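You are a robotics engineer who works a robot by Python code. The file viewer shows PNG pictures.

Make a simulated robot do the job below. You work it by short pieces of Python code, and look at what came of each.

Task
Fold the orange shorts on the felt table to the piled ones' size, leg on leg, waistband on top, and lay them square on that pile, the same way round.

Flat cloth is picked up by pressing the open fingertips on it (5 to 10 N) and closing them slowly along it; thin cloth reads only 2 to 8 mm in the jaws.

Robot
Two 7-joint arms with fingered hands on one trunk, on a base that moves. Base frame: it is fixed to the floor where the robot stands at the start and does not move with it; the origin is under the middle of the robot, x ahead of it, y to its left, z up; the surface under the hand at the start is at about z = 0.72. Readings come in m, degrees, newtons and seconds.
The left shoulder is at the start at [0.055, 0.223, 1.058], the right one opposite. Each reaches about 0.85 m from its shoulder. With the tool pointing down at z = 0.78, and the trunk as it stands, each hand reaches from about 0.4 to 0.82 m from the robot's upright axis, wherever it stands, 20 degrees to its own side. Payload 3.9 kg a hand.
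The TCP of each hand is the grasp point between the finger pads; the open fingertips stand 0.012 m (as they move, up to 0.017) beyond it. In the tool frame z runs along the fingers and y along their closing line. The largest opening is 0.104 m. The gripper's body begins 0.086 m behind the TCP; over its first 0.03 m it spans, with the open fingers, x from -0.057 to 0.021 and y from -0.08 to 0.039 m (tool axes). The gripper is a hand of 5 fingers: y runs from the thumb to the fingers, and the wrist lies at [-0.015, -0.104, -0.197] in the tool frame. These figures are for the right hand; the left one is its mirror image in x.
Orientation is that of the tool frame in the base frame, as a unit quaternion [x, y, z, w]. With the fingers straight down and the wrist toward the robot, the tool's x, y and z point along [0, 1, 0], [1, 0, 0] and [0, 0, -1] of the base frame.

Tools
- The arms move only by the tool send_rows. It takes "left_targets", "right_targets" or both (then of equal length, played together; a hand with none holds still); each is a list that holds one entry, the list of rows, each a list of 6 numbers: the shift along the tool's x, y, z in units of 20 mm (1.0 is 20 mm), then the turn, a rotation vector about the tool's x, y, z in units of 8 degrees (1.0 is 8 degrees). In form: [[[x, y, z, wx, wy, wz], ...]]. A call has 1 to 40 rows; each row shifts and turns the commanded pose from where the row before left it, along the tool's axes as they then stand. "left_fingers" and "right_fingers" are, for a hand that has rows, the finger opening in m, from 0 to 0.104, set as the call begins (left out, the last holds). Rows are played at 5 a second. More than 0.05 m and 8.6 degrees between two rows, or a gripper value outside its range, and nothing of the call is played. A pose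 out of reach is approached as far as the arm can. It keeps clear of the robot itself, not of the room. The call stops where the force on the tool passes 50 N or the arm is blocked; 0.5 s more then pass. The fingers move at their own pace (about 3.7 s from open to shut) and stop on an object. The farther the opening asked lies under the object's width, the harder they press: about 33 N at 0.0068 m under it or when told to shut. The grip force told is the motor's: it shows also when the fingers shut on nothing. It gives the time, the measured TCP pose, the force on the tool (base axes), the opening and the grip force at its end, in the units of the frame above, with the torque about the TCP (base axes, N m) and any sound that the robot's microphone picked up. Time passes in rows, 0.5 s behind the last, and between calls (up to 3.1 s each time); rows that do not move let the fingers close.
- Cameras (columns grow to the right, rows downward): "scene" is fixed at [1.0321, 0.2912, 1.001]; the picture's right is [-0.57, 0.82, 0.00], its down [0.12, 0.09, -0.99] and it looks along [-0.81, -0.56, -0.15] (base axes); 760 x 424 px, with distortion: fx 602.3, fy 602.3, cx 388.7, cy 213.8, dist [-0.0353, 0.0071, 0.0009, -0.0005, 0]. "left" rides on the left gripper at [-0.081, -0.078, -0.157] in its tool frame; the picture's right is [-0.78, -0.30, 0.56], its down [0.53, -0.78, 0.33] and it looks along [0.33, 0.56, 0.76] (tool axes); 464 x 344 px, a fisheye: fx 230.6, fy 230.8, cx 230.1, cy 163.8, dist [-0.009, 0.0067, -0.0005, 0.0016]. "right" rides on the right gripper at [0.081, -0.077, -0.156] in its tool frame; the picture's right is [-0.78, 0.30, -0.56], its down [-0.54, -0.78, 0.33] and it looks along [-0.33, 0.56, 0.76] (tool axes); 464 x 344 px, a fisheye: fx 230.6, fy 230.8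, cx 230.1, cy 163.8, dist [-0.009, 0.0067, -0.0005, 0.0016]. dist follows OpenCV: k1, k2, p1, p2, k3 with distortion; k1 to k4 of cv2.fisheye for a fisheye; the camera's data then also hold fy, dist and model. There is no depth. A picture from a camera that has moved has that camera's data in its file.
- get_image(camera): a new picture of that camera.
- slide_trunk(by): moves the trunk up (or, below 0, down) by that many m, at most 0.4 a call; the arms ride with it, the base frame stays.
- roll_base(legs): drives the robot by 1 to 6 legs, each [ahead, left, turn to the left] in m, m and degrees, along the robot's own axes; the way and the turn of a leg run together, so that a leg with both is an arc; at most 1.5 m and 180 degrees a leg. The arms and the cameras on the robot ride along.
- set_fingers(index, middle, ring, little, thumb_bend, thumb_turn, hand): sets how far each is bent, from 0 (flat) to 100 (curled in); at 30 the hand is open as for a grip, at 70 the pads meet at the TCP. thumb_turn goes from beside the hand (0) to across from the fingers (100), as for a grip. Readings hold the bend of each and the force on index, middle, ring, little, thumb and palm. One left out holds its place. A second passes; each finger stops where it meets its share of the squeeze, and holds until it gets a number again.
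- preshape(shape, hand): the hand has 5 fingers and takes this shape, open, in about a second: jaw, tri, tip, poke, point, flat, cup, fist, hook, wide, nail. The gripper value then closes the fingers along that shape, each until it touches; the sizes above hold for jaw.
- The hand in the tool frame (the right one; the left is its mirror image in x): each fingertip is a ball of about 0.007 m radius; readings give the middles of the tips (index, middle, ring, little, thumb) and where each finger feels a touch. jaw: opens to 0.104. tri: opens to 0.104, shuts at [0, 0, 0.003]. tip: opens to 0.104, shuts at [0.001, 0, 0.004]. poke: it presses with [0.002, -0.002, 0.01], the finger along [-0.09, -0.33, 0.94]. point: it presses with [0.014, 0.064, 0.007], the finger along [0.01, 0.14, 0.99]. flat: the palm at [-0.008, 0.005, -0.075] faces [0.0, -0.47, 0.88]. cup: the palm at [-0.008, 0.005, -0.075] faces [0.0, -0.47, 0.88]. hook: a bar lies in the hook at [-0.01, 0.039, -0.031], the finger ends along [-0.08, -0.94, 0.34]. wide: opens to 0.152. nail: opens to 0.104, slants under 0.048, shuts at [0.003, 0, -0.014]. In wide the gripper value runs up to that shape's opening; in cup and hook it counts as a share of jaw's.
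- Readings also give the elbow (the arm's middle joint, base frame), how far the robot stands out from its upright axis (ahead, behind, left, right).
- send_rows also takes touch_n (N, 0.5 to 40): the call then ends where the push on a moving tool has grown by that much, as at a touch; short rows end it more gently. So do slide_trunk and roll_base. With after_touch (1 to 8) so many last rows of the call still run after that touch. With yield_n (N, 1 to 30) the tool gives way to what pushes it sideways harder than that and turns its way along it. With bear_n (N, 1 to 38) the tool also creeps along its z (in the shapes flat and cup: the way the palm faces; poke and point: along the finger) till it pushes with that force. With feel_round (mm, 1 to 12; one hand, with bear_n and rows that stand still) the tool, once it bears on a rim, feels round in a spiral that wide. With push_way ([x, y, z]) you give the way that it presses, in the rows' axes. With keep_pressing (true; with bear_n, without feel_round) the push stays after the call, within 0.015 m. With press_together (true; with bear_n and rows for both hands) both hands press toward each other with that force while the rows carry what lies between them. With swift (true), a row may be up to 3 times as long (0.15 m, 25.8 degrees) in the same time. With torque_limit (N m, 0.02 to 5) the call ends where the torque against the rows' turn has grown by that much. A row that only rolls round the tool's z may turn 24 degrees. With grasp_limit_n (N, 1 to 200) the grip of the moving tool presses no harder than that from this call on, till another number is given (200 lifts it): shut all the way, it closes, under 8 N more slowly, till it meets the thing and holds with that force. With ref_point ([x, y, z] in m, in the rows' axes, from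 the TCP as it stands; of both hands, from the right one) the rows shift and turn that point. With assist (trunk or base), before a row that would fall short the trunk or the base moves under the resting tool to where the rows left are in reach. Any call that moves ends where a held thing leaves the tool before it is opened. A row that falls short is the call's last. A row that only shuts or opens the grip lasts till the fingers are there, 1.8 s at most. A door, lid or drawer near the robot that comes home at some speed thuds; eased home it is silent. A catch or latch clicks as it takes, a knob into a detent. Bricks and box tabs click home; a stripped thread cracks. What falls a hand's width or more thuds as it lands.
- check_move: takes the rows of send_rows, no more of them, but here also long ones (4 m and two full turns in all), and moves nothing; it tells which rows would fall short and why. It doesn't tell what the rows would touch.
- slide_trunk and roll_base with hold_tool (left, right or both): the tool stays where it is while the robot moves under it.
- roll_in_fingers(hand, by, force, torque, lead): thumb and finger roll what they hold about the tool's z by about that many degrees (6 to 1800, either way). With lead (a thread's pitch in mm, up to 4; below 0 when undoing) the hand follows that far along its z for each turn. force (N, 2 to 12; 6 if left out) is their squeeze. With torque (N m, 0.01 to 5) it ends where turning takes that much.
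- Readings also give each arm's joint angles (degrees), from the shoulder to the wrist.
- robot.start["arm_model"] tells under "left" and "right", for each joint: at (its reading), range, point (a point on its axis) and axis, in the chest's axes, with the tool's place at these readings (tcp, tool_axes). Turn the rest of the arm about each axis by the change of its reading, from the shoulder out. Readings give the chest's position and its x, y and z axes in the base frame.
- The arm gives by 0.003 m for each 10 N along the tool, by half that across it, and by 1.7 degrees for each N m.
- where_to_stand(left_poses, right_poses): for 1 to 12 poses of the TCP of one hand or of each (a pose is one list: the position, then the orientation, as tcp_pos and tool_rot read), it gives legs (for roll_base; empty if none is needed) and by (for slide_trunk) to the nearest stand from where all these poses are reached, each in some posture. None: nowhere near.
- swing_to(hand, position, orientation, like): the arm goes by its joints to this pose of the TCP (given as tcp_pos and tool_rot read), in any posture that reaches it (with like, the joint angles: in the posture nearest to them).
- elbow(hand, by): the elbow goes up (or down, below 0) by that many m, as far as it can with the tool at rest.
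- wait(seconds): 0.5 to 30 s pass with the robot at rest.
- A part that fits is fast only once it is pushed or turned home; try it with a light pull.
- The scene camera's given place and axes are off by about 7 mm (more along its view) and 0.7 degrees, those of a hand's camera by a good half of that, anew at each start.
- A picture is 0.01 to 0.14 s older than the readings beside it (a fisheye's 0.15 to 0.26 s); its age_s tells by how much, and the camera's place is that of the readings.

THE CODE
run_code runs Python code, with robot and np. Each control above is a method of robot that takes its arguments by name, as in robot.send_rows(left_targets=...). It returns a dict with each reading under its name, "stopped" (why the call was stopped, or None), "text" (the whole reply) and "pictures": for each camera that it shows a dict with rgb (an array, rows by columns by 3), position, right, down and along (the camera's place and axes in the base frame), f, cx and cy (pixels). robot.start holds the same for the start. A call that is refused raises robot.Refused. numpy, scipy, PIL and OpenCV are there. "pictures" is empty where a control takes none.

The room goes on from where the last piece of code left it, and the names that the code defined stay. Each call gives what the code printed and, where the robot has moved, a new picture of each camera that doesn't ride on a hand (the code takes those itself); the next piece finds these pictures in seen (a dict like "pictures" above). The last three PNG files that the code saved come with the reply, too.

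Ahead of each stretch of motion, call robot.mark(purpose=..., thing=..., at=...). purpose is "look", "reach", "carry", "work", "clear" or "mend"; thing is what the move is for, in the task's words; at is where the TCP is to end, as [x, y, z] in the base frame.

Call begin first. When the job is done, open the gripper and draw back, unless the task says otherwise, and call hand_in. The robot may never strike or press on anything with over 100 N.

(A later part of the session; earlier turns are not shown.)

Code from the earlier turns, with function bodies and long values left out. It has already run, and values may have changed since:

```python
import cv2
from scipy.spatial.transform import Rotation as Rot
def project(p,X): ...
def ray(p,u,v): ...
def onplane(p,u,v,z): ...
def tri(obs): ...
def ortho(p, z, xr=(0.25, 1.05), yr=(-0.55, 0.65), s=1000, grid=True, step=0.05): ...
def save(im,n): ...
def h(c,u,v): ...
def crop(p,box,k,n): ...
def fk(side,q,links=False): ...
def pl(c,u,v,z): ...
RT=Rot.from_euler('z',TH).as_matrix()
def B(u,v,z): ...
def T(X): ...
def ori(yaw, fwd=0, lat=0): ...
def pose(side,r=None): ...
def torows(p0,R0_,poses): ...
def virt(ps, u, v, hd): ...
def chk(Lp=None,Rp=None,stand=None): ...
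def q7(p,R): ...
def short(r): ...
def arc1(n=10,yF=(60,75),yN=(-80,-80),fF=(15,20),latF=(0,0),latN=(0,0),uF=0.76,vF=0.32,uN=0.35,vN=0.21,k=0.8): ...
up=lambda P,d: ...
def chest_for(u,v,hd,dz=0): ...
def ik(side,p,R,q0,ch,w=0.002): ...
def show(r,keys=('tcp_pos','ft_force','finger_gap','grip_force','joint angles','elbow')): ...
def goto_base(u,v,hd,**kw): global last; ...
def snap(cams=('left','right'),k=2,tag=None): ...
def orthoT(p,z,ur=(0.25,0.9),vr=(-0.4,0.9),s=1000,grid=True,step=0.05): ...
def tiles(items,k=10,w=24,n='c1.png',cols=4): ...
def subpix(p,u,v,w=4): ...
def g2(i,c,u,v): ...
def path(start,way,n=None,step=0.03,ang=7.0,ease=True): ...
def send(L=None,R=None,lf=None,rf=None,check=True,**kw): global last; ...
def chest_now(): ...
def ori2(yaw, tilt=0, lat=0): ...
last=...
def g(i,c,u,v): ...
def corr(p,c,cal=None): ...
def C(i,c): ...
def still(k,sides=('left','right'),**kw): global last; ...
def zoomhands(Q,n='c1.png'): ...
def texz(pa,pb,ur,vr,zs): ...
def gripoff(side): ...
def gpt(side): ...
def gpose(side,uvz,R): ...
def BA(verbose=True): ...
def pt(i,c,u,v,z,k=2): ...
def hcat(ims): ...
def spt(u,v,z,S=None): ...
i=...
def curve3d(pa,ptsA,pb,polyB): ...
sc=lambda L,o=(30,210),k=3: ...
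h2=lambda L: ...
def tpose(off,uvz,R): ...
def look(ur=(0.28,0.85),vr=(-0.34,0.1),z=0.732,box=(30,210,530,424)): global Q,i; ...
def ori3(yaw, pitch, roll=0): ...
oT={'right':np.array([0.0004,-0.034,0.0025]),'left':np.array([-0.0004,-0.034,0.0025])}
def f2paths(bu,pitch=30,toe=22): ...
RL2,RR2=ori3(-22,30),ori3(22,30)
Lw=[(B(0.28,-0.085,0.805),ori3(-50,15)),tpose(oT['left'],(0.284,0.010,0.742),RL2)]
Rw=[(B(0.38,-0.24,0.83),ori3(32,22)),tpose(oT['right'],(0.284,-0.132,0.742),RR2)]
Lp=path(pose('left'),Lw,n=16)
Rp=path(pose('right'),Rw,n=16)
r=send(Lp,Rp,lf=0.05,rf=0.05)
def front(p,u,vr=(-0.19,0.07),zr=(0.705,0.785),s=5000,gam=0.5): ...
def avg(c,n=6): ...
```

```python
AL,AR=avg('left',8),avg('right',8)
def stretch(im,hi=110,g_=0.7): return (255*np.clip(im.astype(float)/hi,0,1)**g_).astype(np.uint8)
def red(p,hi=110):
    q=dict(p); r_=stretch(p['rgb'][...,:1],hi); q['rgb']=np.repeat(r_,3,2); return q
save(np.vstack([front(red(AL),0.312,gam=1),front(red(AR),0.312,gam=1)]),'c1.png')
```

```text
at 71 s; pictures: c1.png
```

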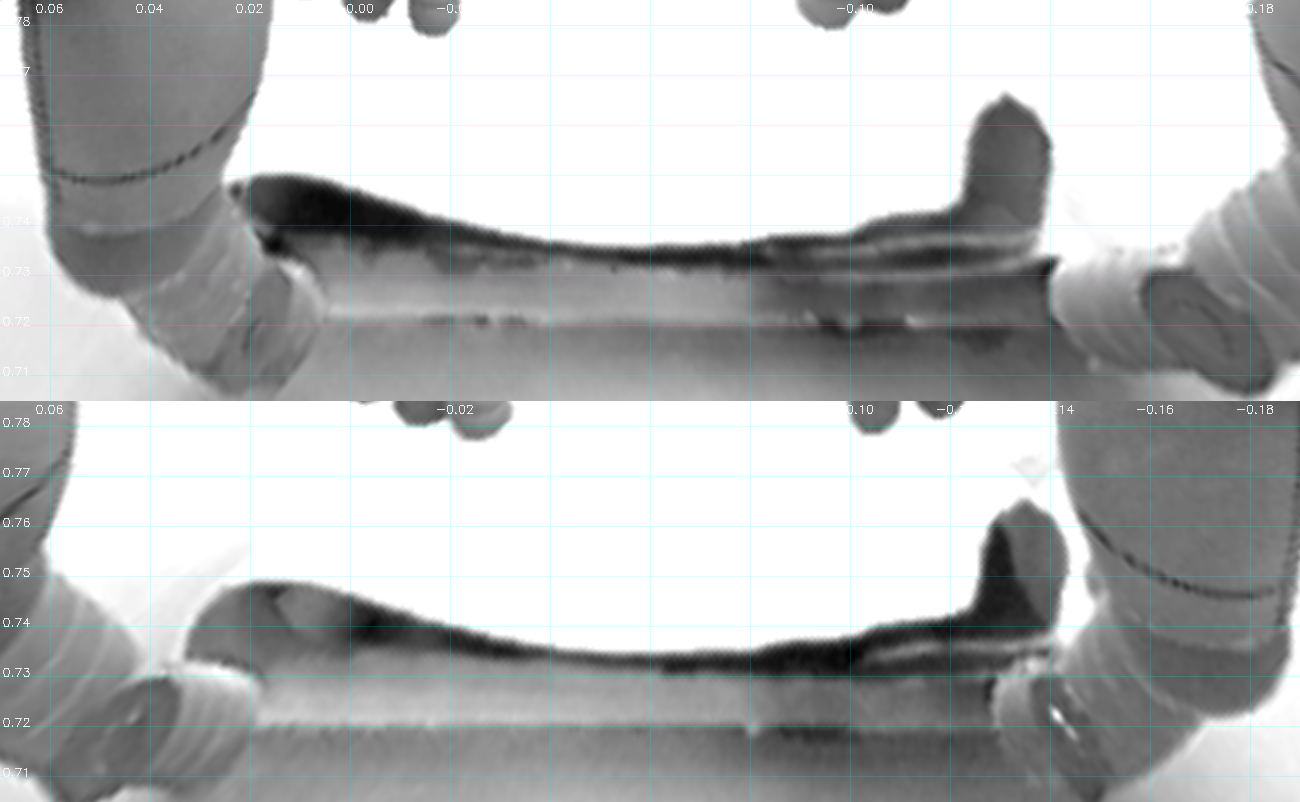

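```python
oT={s:np.array(last[s+'_fingertips'])[4] for s in ('left','right')}; print(oT)
oT={'right':np.array([0.0004,-0.0338,0.0025]),'left':np.array([0.0004,-0.0332,0.0025])}
Lp=path(pose('left'),[tpose(oT['left'],(0.299,0.020,0.7305),RL2),tpose(oT['left'],(0.320,0.0145,0.7295),RL2),tpose(oT['left'],(0.343,0.007,0.7295),RL2)],n=11)
Rp=path(pose('right'),[tpose(oT['right'],(0.294,-0.143,0.729),RR2),tpose(oT['right'],(0.312,-0.141,0.7278),RR2),tpose(oT['right'],(0.330,-0.135,0.7282),RR2)],n=11)
for P_,s in ((Lp,'left'),(Rp,'right')): print(np.array([T(p+R@oT[s]) for p,R in P_]).round(4).tolist())
robot.mark(purpose='reach',thing='orange shorts, waistband',at=[float(x) for x in Rp[-1][0]])
r=send(Lp,Rp)
if r:
    look(ur=(0.24,0.6),vr=(-0.26,0.1)); print(r['left_finger forces'],r['right_finger forces'])
    save(np.vstack([front(C(i,'left'),0.315,zr=(0.705,0.80)),front(C(i,'right'),0.315,zr=(0.705,0.80))]),'c1.png')
```

```text
{'left': array([ 0.    , -0.0321,  0.0034]), 'right': array([-0.0006, -0.0317,  0.0022])}
[[0.2869, 0.0123, 0.7401], [0.2904, 0.0157, 0.7363], [0.2952, 0.0189, 0.7324], [0.3009, 0.0201, 0.7299], [0.3074, 0.019, 0.7291], [0.3145, 0.0166, 0.7292], [0.3216, 0.0139, 0.7296], [0.3285, 0.0115, 0.7297], [0.3351, 0.0094, 0.7297], [0.3404, 0.0078, 0.7296], [0.343, 0.007, 0.7295]]
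[[0.2847, -0.1341, 0.7401], [0.2867, -0.1373, 0.7363], [0.2897, -0.1407, 0.7321], [0.2936, -0.1429, 0.7292], [0.299, -0.1434, 0.7277], [0.3051, -0.1427, 0.7275], [0.3116, -0.1411, 0.7278], [0.3176, -0.1393, 0.728], [0.3234, -0.1374, 0.7281], [0.3278, -0.1358, 0.7282], [0.33, -0.135, 0.7282]]
t 73.4 stopped None base [-0.0849, -0.0377, -15.5] chest [-0.0744, -0.0409, 1.0645]
left uvz [ 0.3678 -0.0034  0.7484] {'tcp_pos': [0.3526, -0.1046, 0.7484], 'ft_force': [-0.2, 2.0, 0.4], 'finger_gap': 0.0502, 'grip_force': 0.2, 'joint angles': [25.3, 36.4, -53.8, 130.2, -13.2, -58.2, 51.9], 'elbow': [0.159, 0.314, 0.8]}
right uvz [ 0.3561 -0.1247  0.7484] {'tcp_pos': [0.3079, -0.218, 0.7484], 'ft_force': [-1.1, -0.4, 4.4], 'finger_gap': 0.0505, 'grip_force': 0.0, 'joint angles': [33.9, 43.9, -65.2, 132.6, -16.1, -60.2, 64.4], 'elbow': [-0.047, -0.503, 0.837]}
snap 20
[0.0, 0.0, 0.0, 0.0, 0.7, 0.0] [0.0, 0.1, 0.0, 0.0, 3.6, 0.1]
at 73 s; pictures: scene, c2.png, c3.png, c1.png
```

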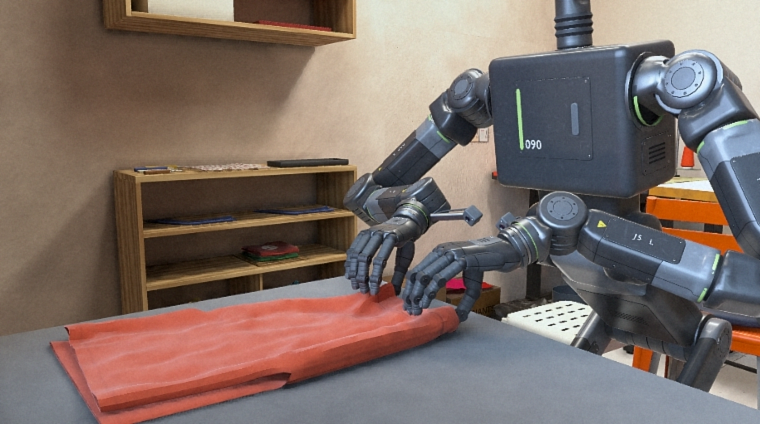

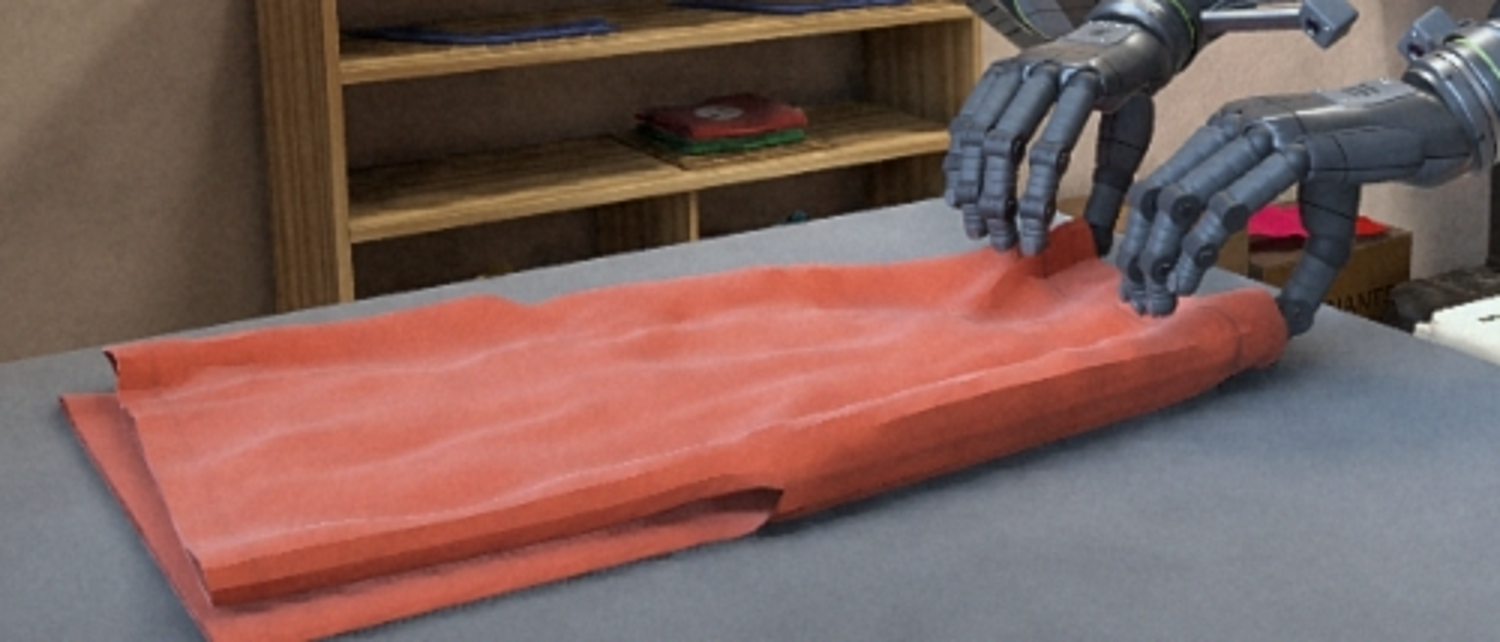

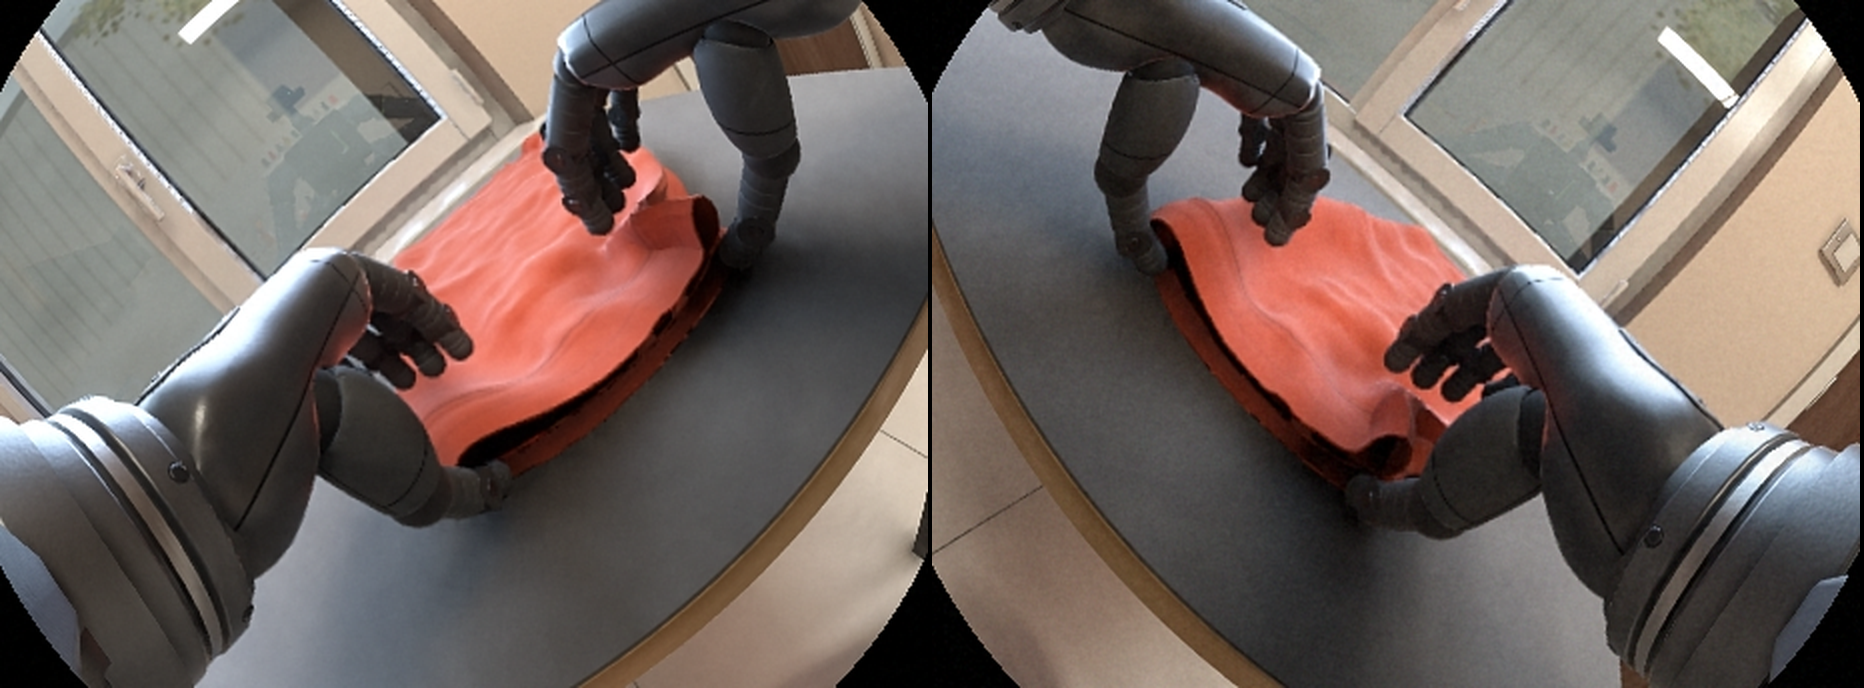

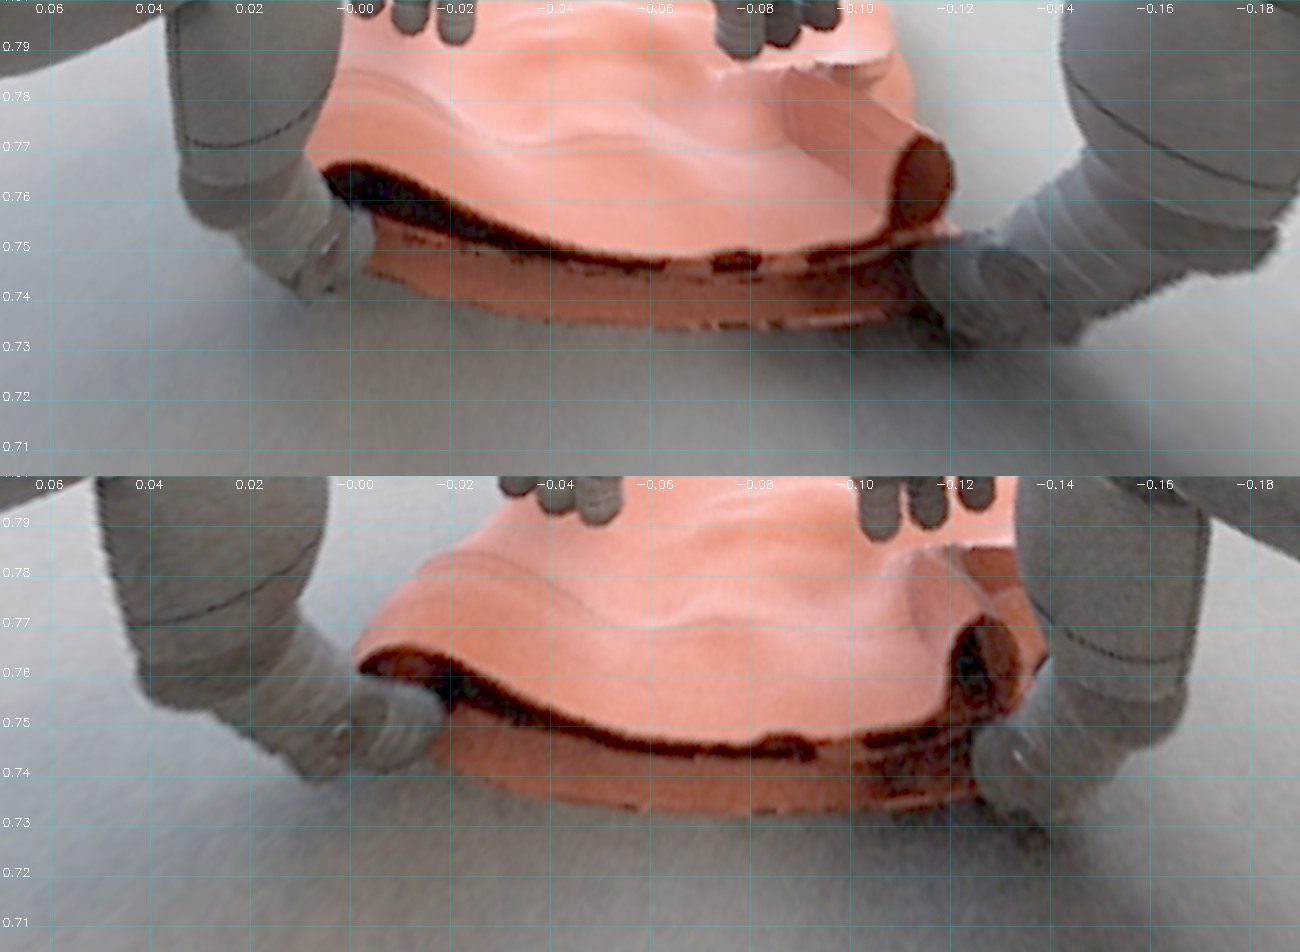

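```python
def tipsT(s):
    p0,R_=pose(s); return (np.array(last[s+'_fingertips'])@R_.T+p0)@RT
print(tipsT('left').round(4),tipsT('right').round(4))
def ori4(side,toe,pitch,roll):
    # roll about the closing axis (wrist outward), then pitch, then toe-in
    sg=1 if side=='right' else -1
    return ori(sg*toe)@Rot.from_euler('x',-pitch,degrees=True).as_matrix()@Rot.from_euler('y',sg*roll,degrees=True).as_matrix()
RL3,RR3=ori4('left',13,9,13),ori4('right',13,9,13)
print((RT.T@RR3).round(2),(RT.T@RL3).round(2))
thL,thR=tipsT('left')[4],tipsT('right')[4]
tR=np.array([[0.0057,0.032,0.004],[-0.011,0.032,0.004],[-0.0275,0.033,0],[-0.042,0.0355,-0.0125],[0.0004,-0.0338,0.0025]]); tL=tR*[-1,1,1]
EL=tpose(tL[4],(thL[0]-0.002,thL[1],0.7275),RL3); ER=tpose(tR[4],(thR[0]-0.001,thR[1],0.7275),RR3)
for P_,t_ in ((EL,tL),(ER,tR)): print(((t_@P_[1].T+P_[0])@RT).round(4))
def about(side,off,E,n):
    p0,R_=pose(side); a=p0+R_@off; b=E[0]+E[1]@off
    return [(q-Rr@off,Rr) for q,Rr in path((a,R_),[(b,E[1])],n=n)]
Lp=about('left',tL[4],EL,8); Rp=about('right',tR[4],ER,8)
print(short(chk(Lp,Rp)))
print('cams',T(EL[0]+RL3@[-0.081,-0.078,-0.157]),T(ER[0]+RR3@[0.081,-0.077,-0.156]))
```

```text
[[ 0.3933 -0.0199  0.761 ]
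 [ 0.3994 -0.0041  0.7611]
 [ 0.4042  0.0119  0.7651]
 [ 0.4058  0.0271  0.7766]
 [ 0.341   0.0068  0.7298]] [[ 0.3818 -0.1094  0.7611]
 [ 0.387  -0.1239  0.7603]
 [ 0.3921 -0.139   0.7639]
 [ 0.3932 -0.1547  0.7757]
 [ 0.33   -0.1359  0.729 ]]
[[-0.25  0.96  0.1 ]
 [ 0.94  0.22  0.25]
 [ 0.22  0.16 -0.96]] [[ 0.25  0.96  0.1 ]
 [ 0.94 -0.22 -0.25]
 [-0.22  0.16 -0.96]]
[[ 0.4011 -0.0132  0.7375]
 [ 0.4053  0.0025  0.7338]
 [ 0.4101  0.0188  0.7342]
 [ 0.4149  0.0351  0.7434]
 [ 0.339   0.0068  0.7275]]
[[ 0.3911 -0.1159  0.7375]
 [ 0.3953 -0.1316  0.7338]
 [ 0.4001 -0.148   0.7342]
 [ 0.4049 -0.1642  0.7434]
 [ 0.329  -0.1359  0.7275]]
every row is in reach
cams [ 0.26038848 -0.01887774  0.89199207] [ 0.25144357 -0.1097968   0.89118613]
at 73 s; pictures: scene
```

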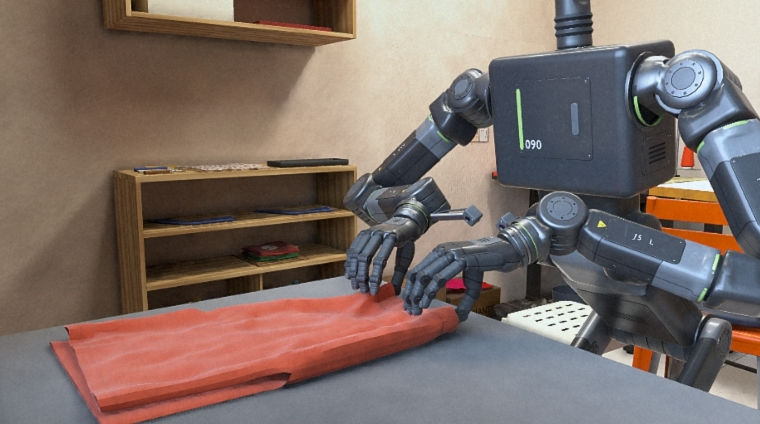

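```python
RL3,RR3=ori4('left',13,8,13),ori4('right',13,8,13)
EL=tpose(tL[4],(thL[0]-0.002,thL[1],0.7278),RL3); ER=tpose(tR[4],(thR[0]-0.001,thR[1],0.7278),RR3)
Lp=about('left',tL[4],EL,8); Rp=about('right',tR[4],ER,8)
robot.mark(purpose='reach',thing='orange shorts, waistband',at=[float(x) for x in ER[0]])
r=send(Lp,Rp)
if r:
    look(ur=(0.24,0.6),vr=(-0.26,0.1)); print(r['left_finger forces'],r['right_finger forces'],r['left_wrist_torque'],r['right_wrist_torque'])
    print(tipsT('left').round(4),tipsT('right').round(4))
```

```text
t 75.5 stopped None base [-0.0849, -0.0377, -15.5] chest [-0.074, -0.0411, 1.0653]
left uvz [3.732e-01 2.000e-04 7.367e-01] {'tcp_pos': [0.3588, -0.1027, 0.7367], 'ft_force': [1.0, 0.1, 4.3], 'finger_gap': 0.049, 'grip_force': 0.0, 'joint angles': [35.4, 34.3, -48.7, 124.9, 19.2, -71.8, 52.7], 'elbow': [0.202, 0.292, 0.816]}
right uvz [ 0.3635 -0.1298  0.7359] {'tcp_pos': [0.3136, -0.225, 0.7359], 'ft_force': [1.2, -0.4, 5.1], 'finger_gap': 0.0503, 'grip_force': 0.0, 'joint angles': [43.7, 42.5, -59.7, 127.1, 20.9, -67.7, 62.7], 'elbow': [-0.007, -0.508, 0.858]}
snap 21
[0.1, 0.0, 0.0, 0.1, 3.0, 0.0] [0.0, 0.1, 0.0, 0.0, 4.2, 0.0] [-0.01, 0.02, -0.03] [-0.06, 0.12, 0.02]
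[[ 0.4032 -0.0134  0.7387]
 [ 0.4072  0.0027  0.7349]
 [ 0.4106  0.0193  0.736 ]
 [ 0.4162  0.0357  0.7438]
 [ 0.3427  0.0049  0.7295]] [[ 0.3934 -0.1173  0.7375]
 [ 0.3965 -0.1319  0.7337]
 [ 0.4012 -0.1475  0.7338]
 [ 0.4057 -0.1643  0.743 ]
 [ 0.3319 -0.1362  0.7285]]
at 76 s; pictures: scene, c2.png, c3.png, c1.png
```

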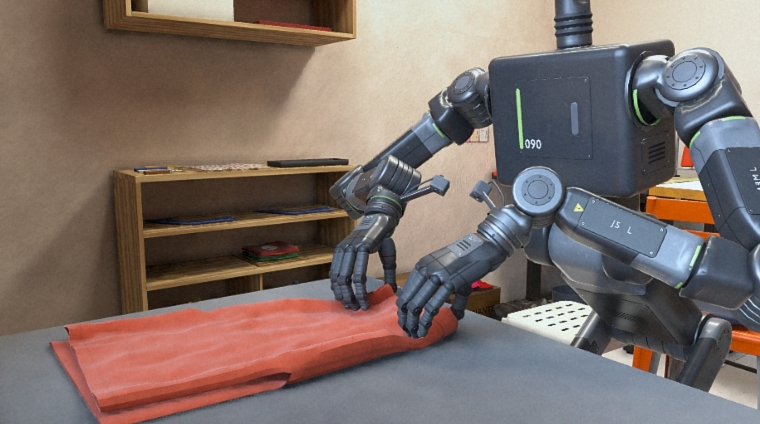

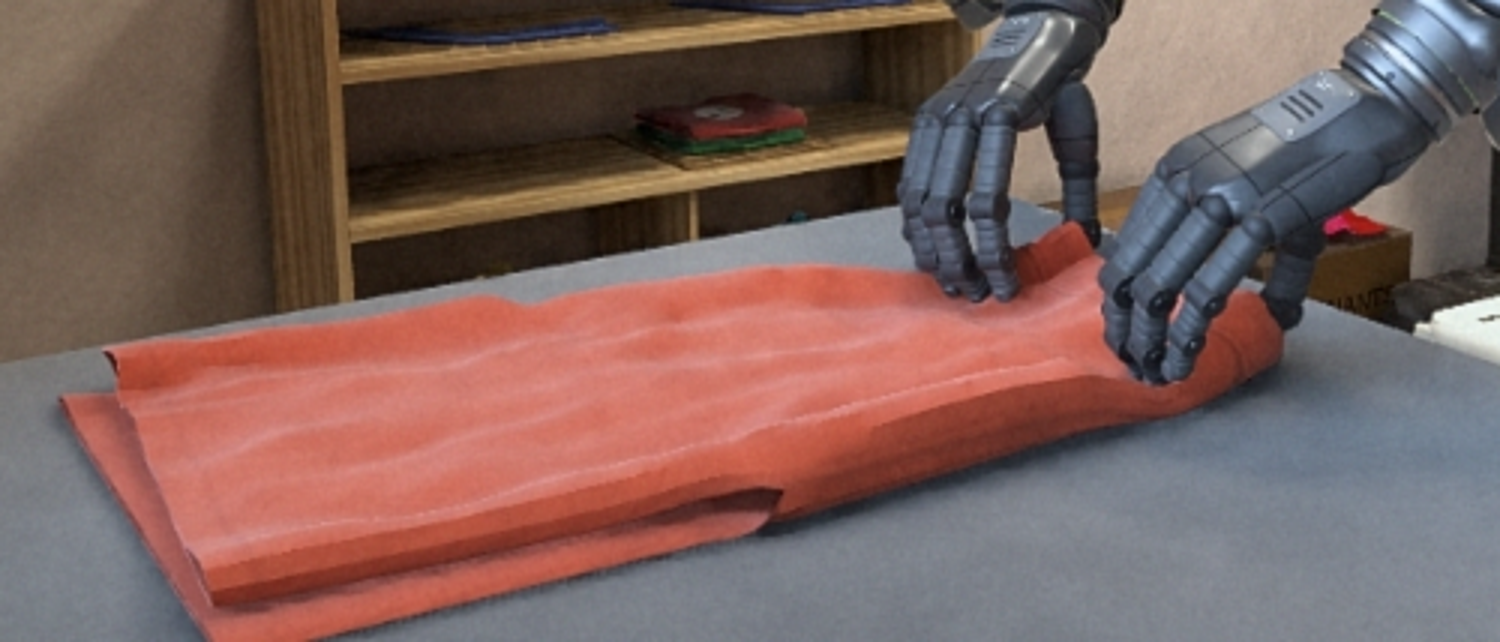

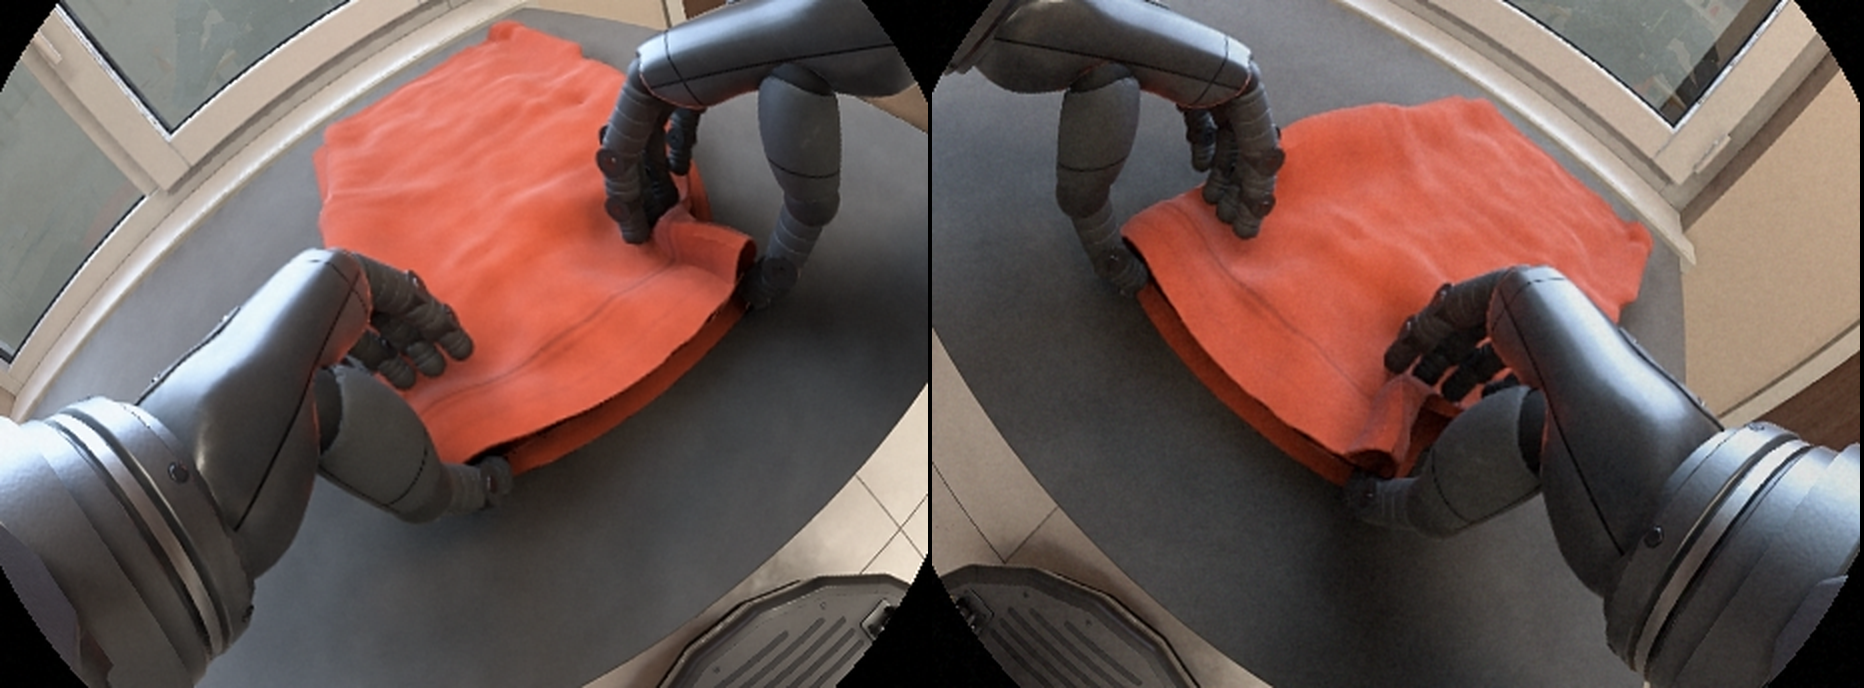

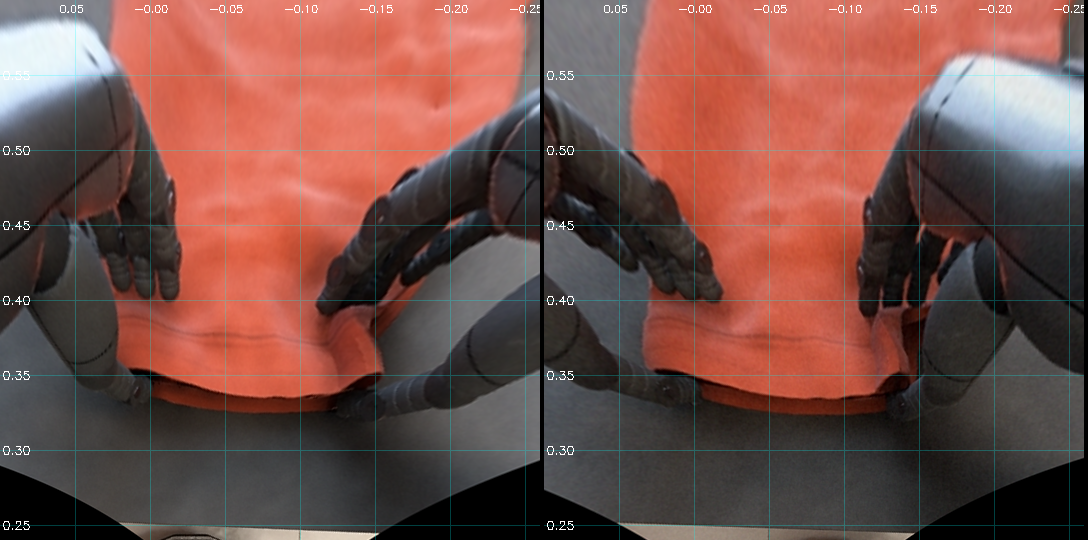

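```python
pl_,pr_=pose('left'),pose('right')
Lp=[(pl_[0]+B(0.021,0.004,-0.0005)*min(k/9,1),pl_[1]) for k in range(1,14)]
Rp=[(pr_[0]+B(0.021,-0.005,-0.0005)*min(k/9,1),pr_[1]) for k in range(1,14)]
robot.mark(purpose='work',thing='orange shorts: pinch the waistband',at=[float(x) for x in Rp[-1][0]])
r=send(Lp,Rp,lf=0.0,rf=0.0,bear_n=6,grasp_limit_n=16)
if r:
    look(ur=(0.24,0.6),vr=(-0.26,0.1)); print(r['left_finger forces'],r['right_finger forces'],r['left_bend'],r['right_bend'])
    print(tipsT('left').round(4),tipsT('right').round(4))
```

```text
t 78.8 stopped None base [-0.0849, -0.0377, -15.5] chest [-0.0749, -0.0408, 1.0654]
left uvz [0.3926 0.0008 0.7382] {'tcp_pos': [0.3776, -0.1074, 0.7382], 'ft_force': [-2.2, -2.7, 8.7], 'finger_gap': 0.0, 'grip_force': 16.0, 'joint angles': [37.3, 33.7, -48.0, 121.3, 21.7, -69.6, 50.8], 'elbow': [0.21, 0.286, 0.819]}
right uvz [ 0.3833 -0.1325  0.7371] {'tcp_pos': [0.3319, -0.233, 0.7371], 'ft_force': [2.3, 2.6, 7.5], 'finger_gap': 0.0, 'grip_force': 15.9, 'joint angles': [45.1, 42.1, -58.9, 123.7, 23.0, -65.3, 60.7], 'elbow': [-0.001, -0.508, 0.861]}
snap 22
[0.0, 0.0, 0.0, 0.0, 0.1, 0.0] [0.1, 0.0, 0.0, 0.1, 0.1, 0.1] [71.0, 71.0, 71.0, 72.0, 64.0, 100.0] [66.0, 70.0, 71.0, 72.0, 68.0, 100.0]
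[[ 0.3928 -0.0033  0.7364]
 [ 0.3974  0.0097  0.732 ]
 [ 0.4017  0.0258  0.7327]
 [ 0.4039  0.0444  0.7402]
 [ 0.3763  0.0026  0.7329]] [[ 0.389  -0.1244  0.7345]
 [ 0.3922 -0.141   0.7303]
 [ 0.391  -0.1593  0.7303]
 [ 0.3941 -0.1746  0.7394]
 [ 0.371  -0.1335  0.7329]]
at 79 s; pictures: scene, c2.png, c3.png, c1.png
```

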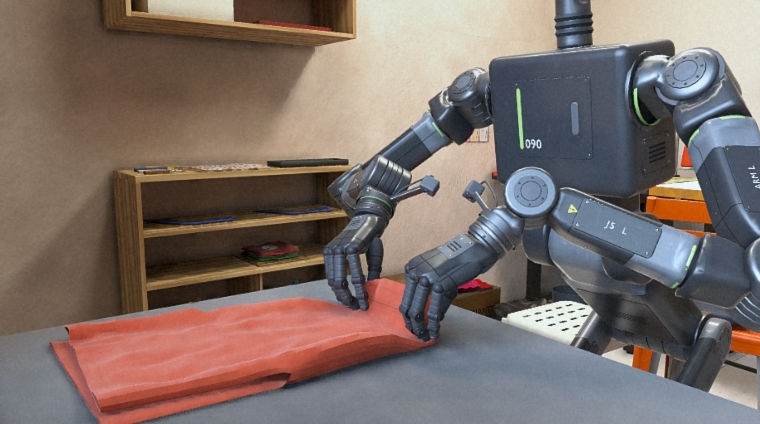

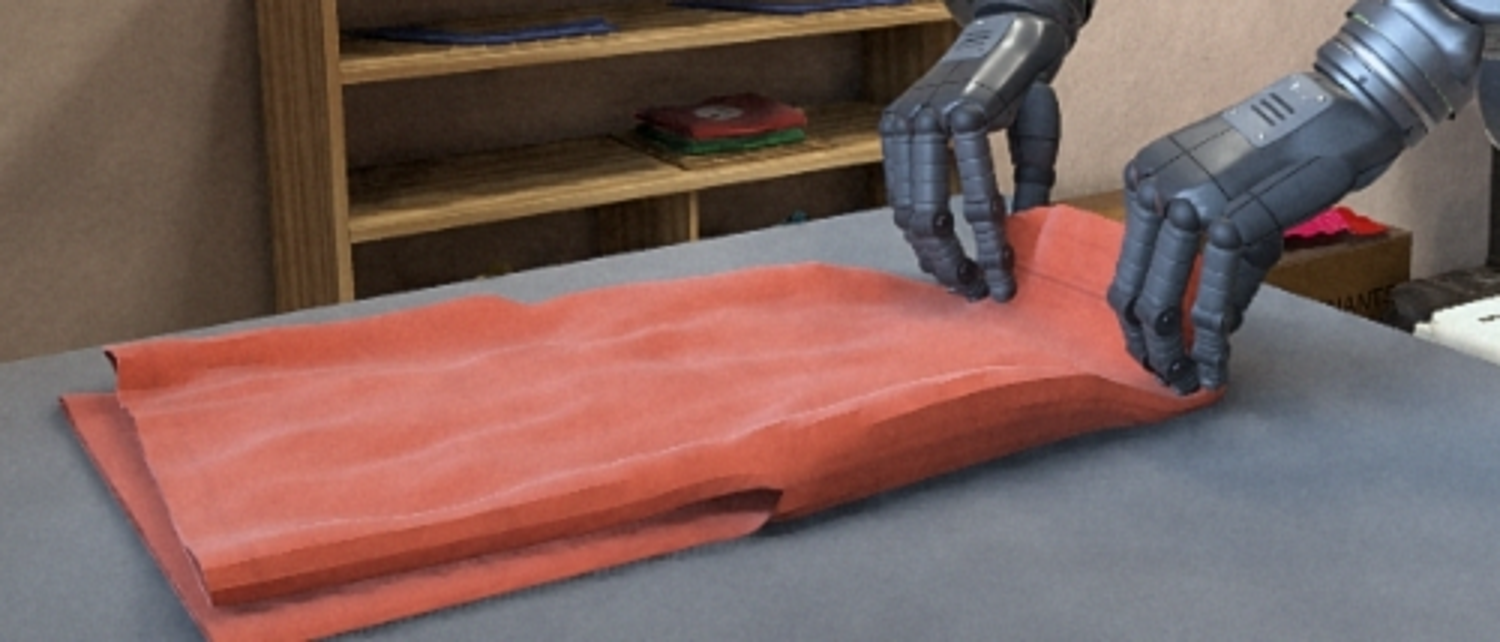

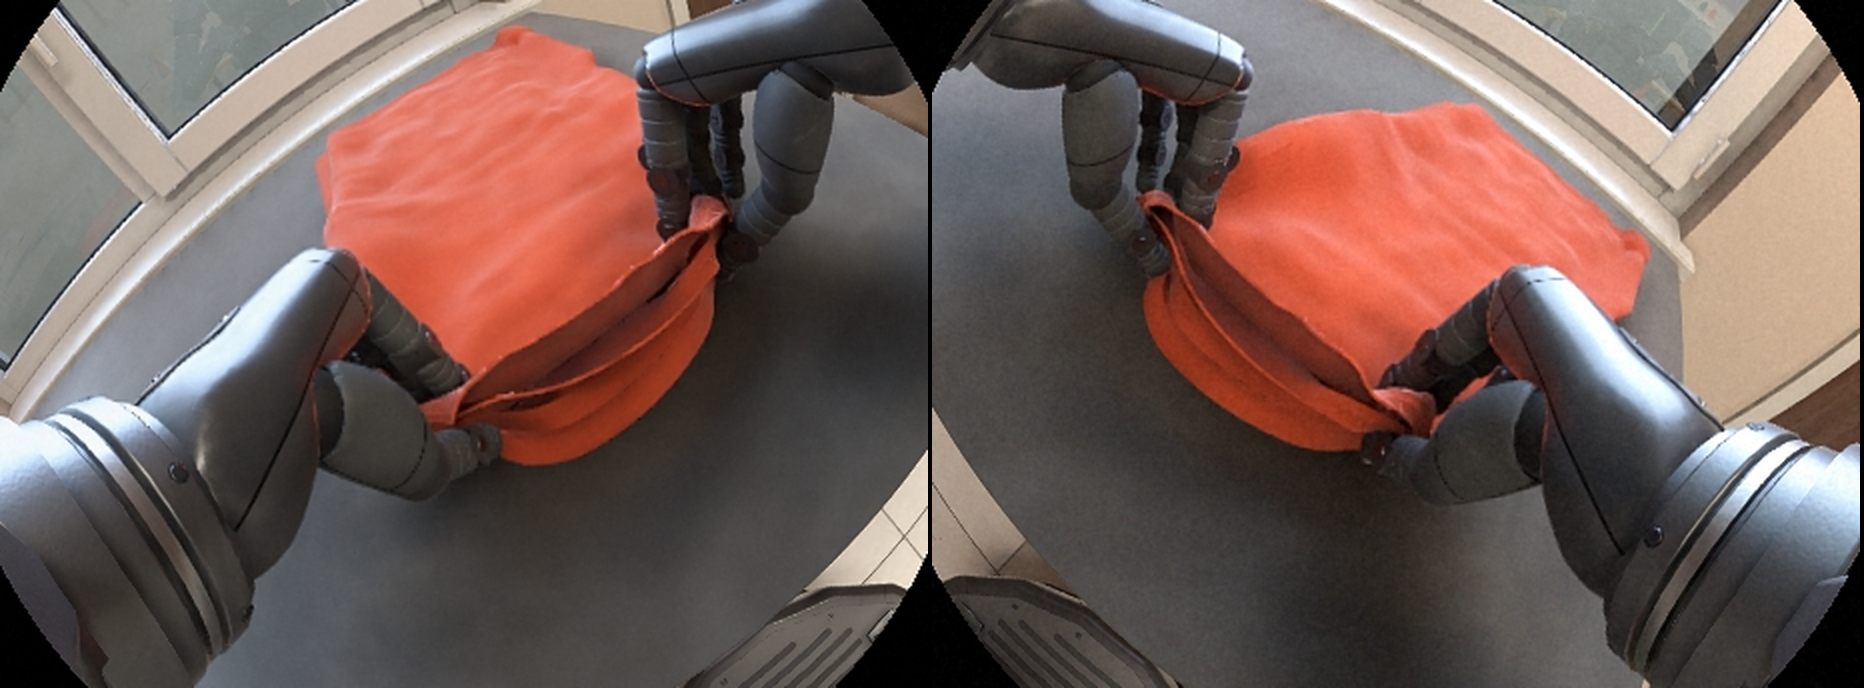

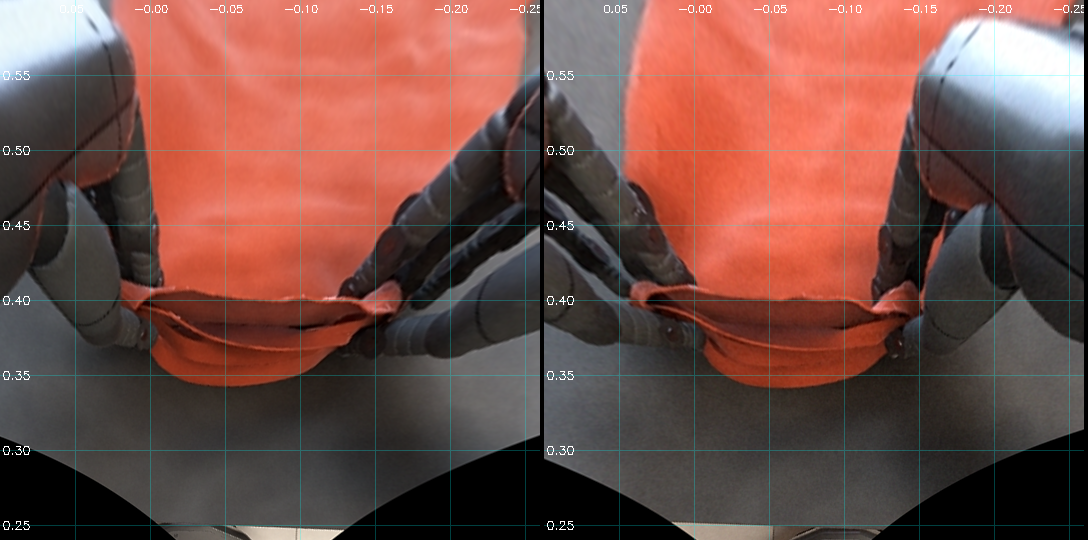

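```python
GO={s:gripoff(s) for s in ('left','right')}; print(gpt('left'),gpt('right'))
Lp=path(pose('left'),[gpose('left',(0.410,0.005,0.782),RL3),gpose('left',(0.51,0.007,0.885),RL3)],n=12)
Rp=path(pose('right'),[gpose('right',(0.408,-0.135,0.782),RR3),gpose('right',(0.51,-0.137,0.885),RR3)],n=12)
robot.mark(purpose='work',thing='orange shorts: fold the waistband over onto the legs',at=[float(x) for x in B(0.79,-0.137,0.76)])
r=send(Lp,Rp)
if r: look(ur=(0.3,0.86),vr=(-0.32,0.1),box=(30,130,530,424))
```

```text
[0.38573607 0.00291543 0.7335448 ] [ 0.38082547 -0.13310438  0.73265717]
t 81.9 stopped None base [-0.0849, -0.0377, -15.5] chest [-0.0716, -0.0418, 1.0644]
left uvz [0.5172 0.0046 0.8846] {'tcp_pos': [0.4984, -0.1381, 0.8846], 'ft_force': [-1.3, -4.1, -0.7], 'finger_gap': 0.0, 'grip_force': 15.7, 'joint angles': [64.1, 24.3, -40.9, 101.8, 40.6, -81.3, 39.8], 'elbow': [0.306, 0.211, 0.897]}
right uvz [ 0.5132 -0.1363  0.8848] {'tcp_pos': [0.4557, -0.2725, 0.8848], 'ft_force': [1.2, 4.3, -0.3], 'finger_gap': 0.0, 'grip_force': 16.0, 'joint angles': [70.8, 32.5, -51.4, 103.4, 47.0, -75.4, 46.8], 'elbow': [0.105, -0.493, 0.935]}
snap 23
at 82 s; pictures: scene, c2.png, c3.png, c1.png
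```

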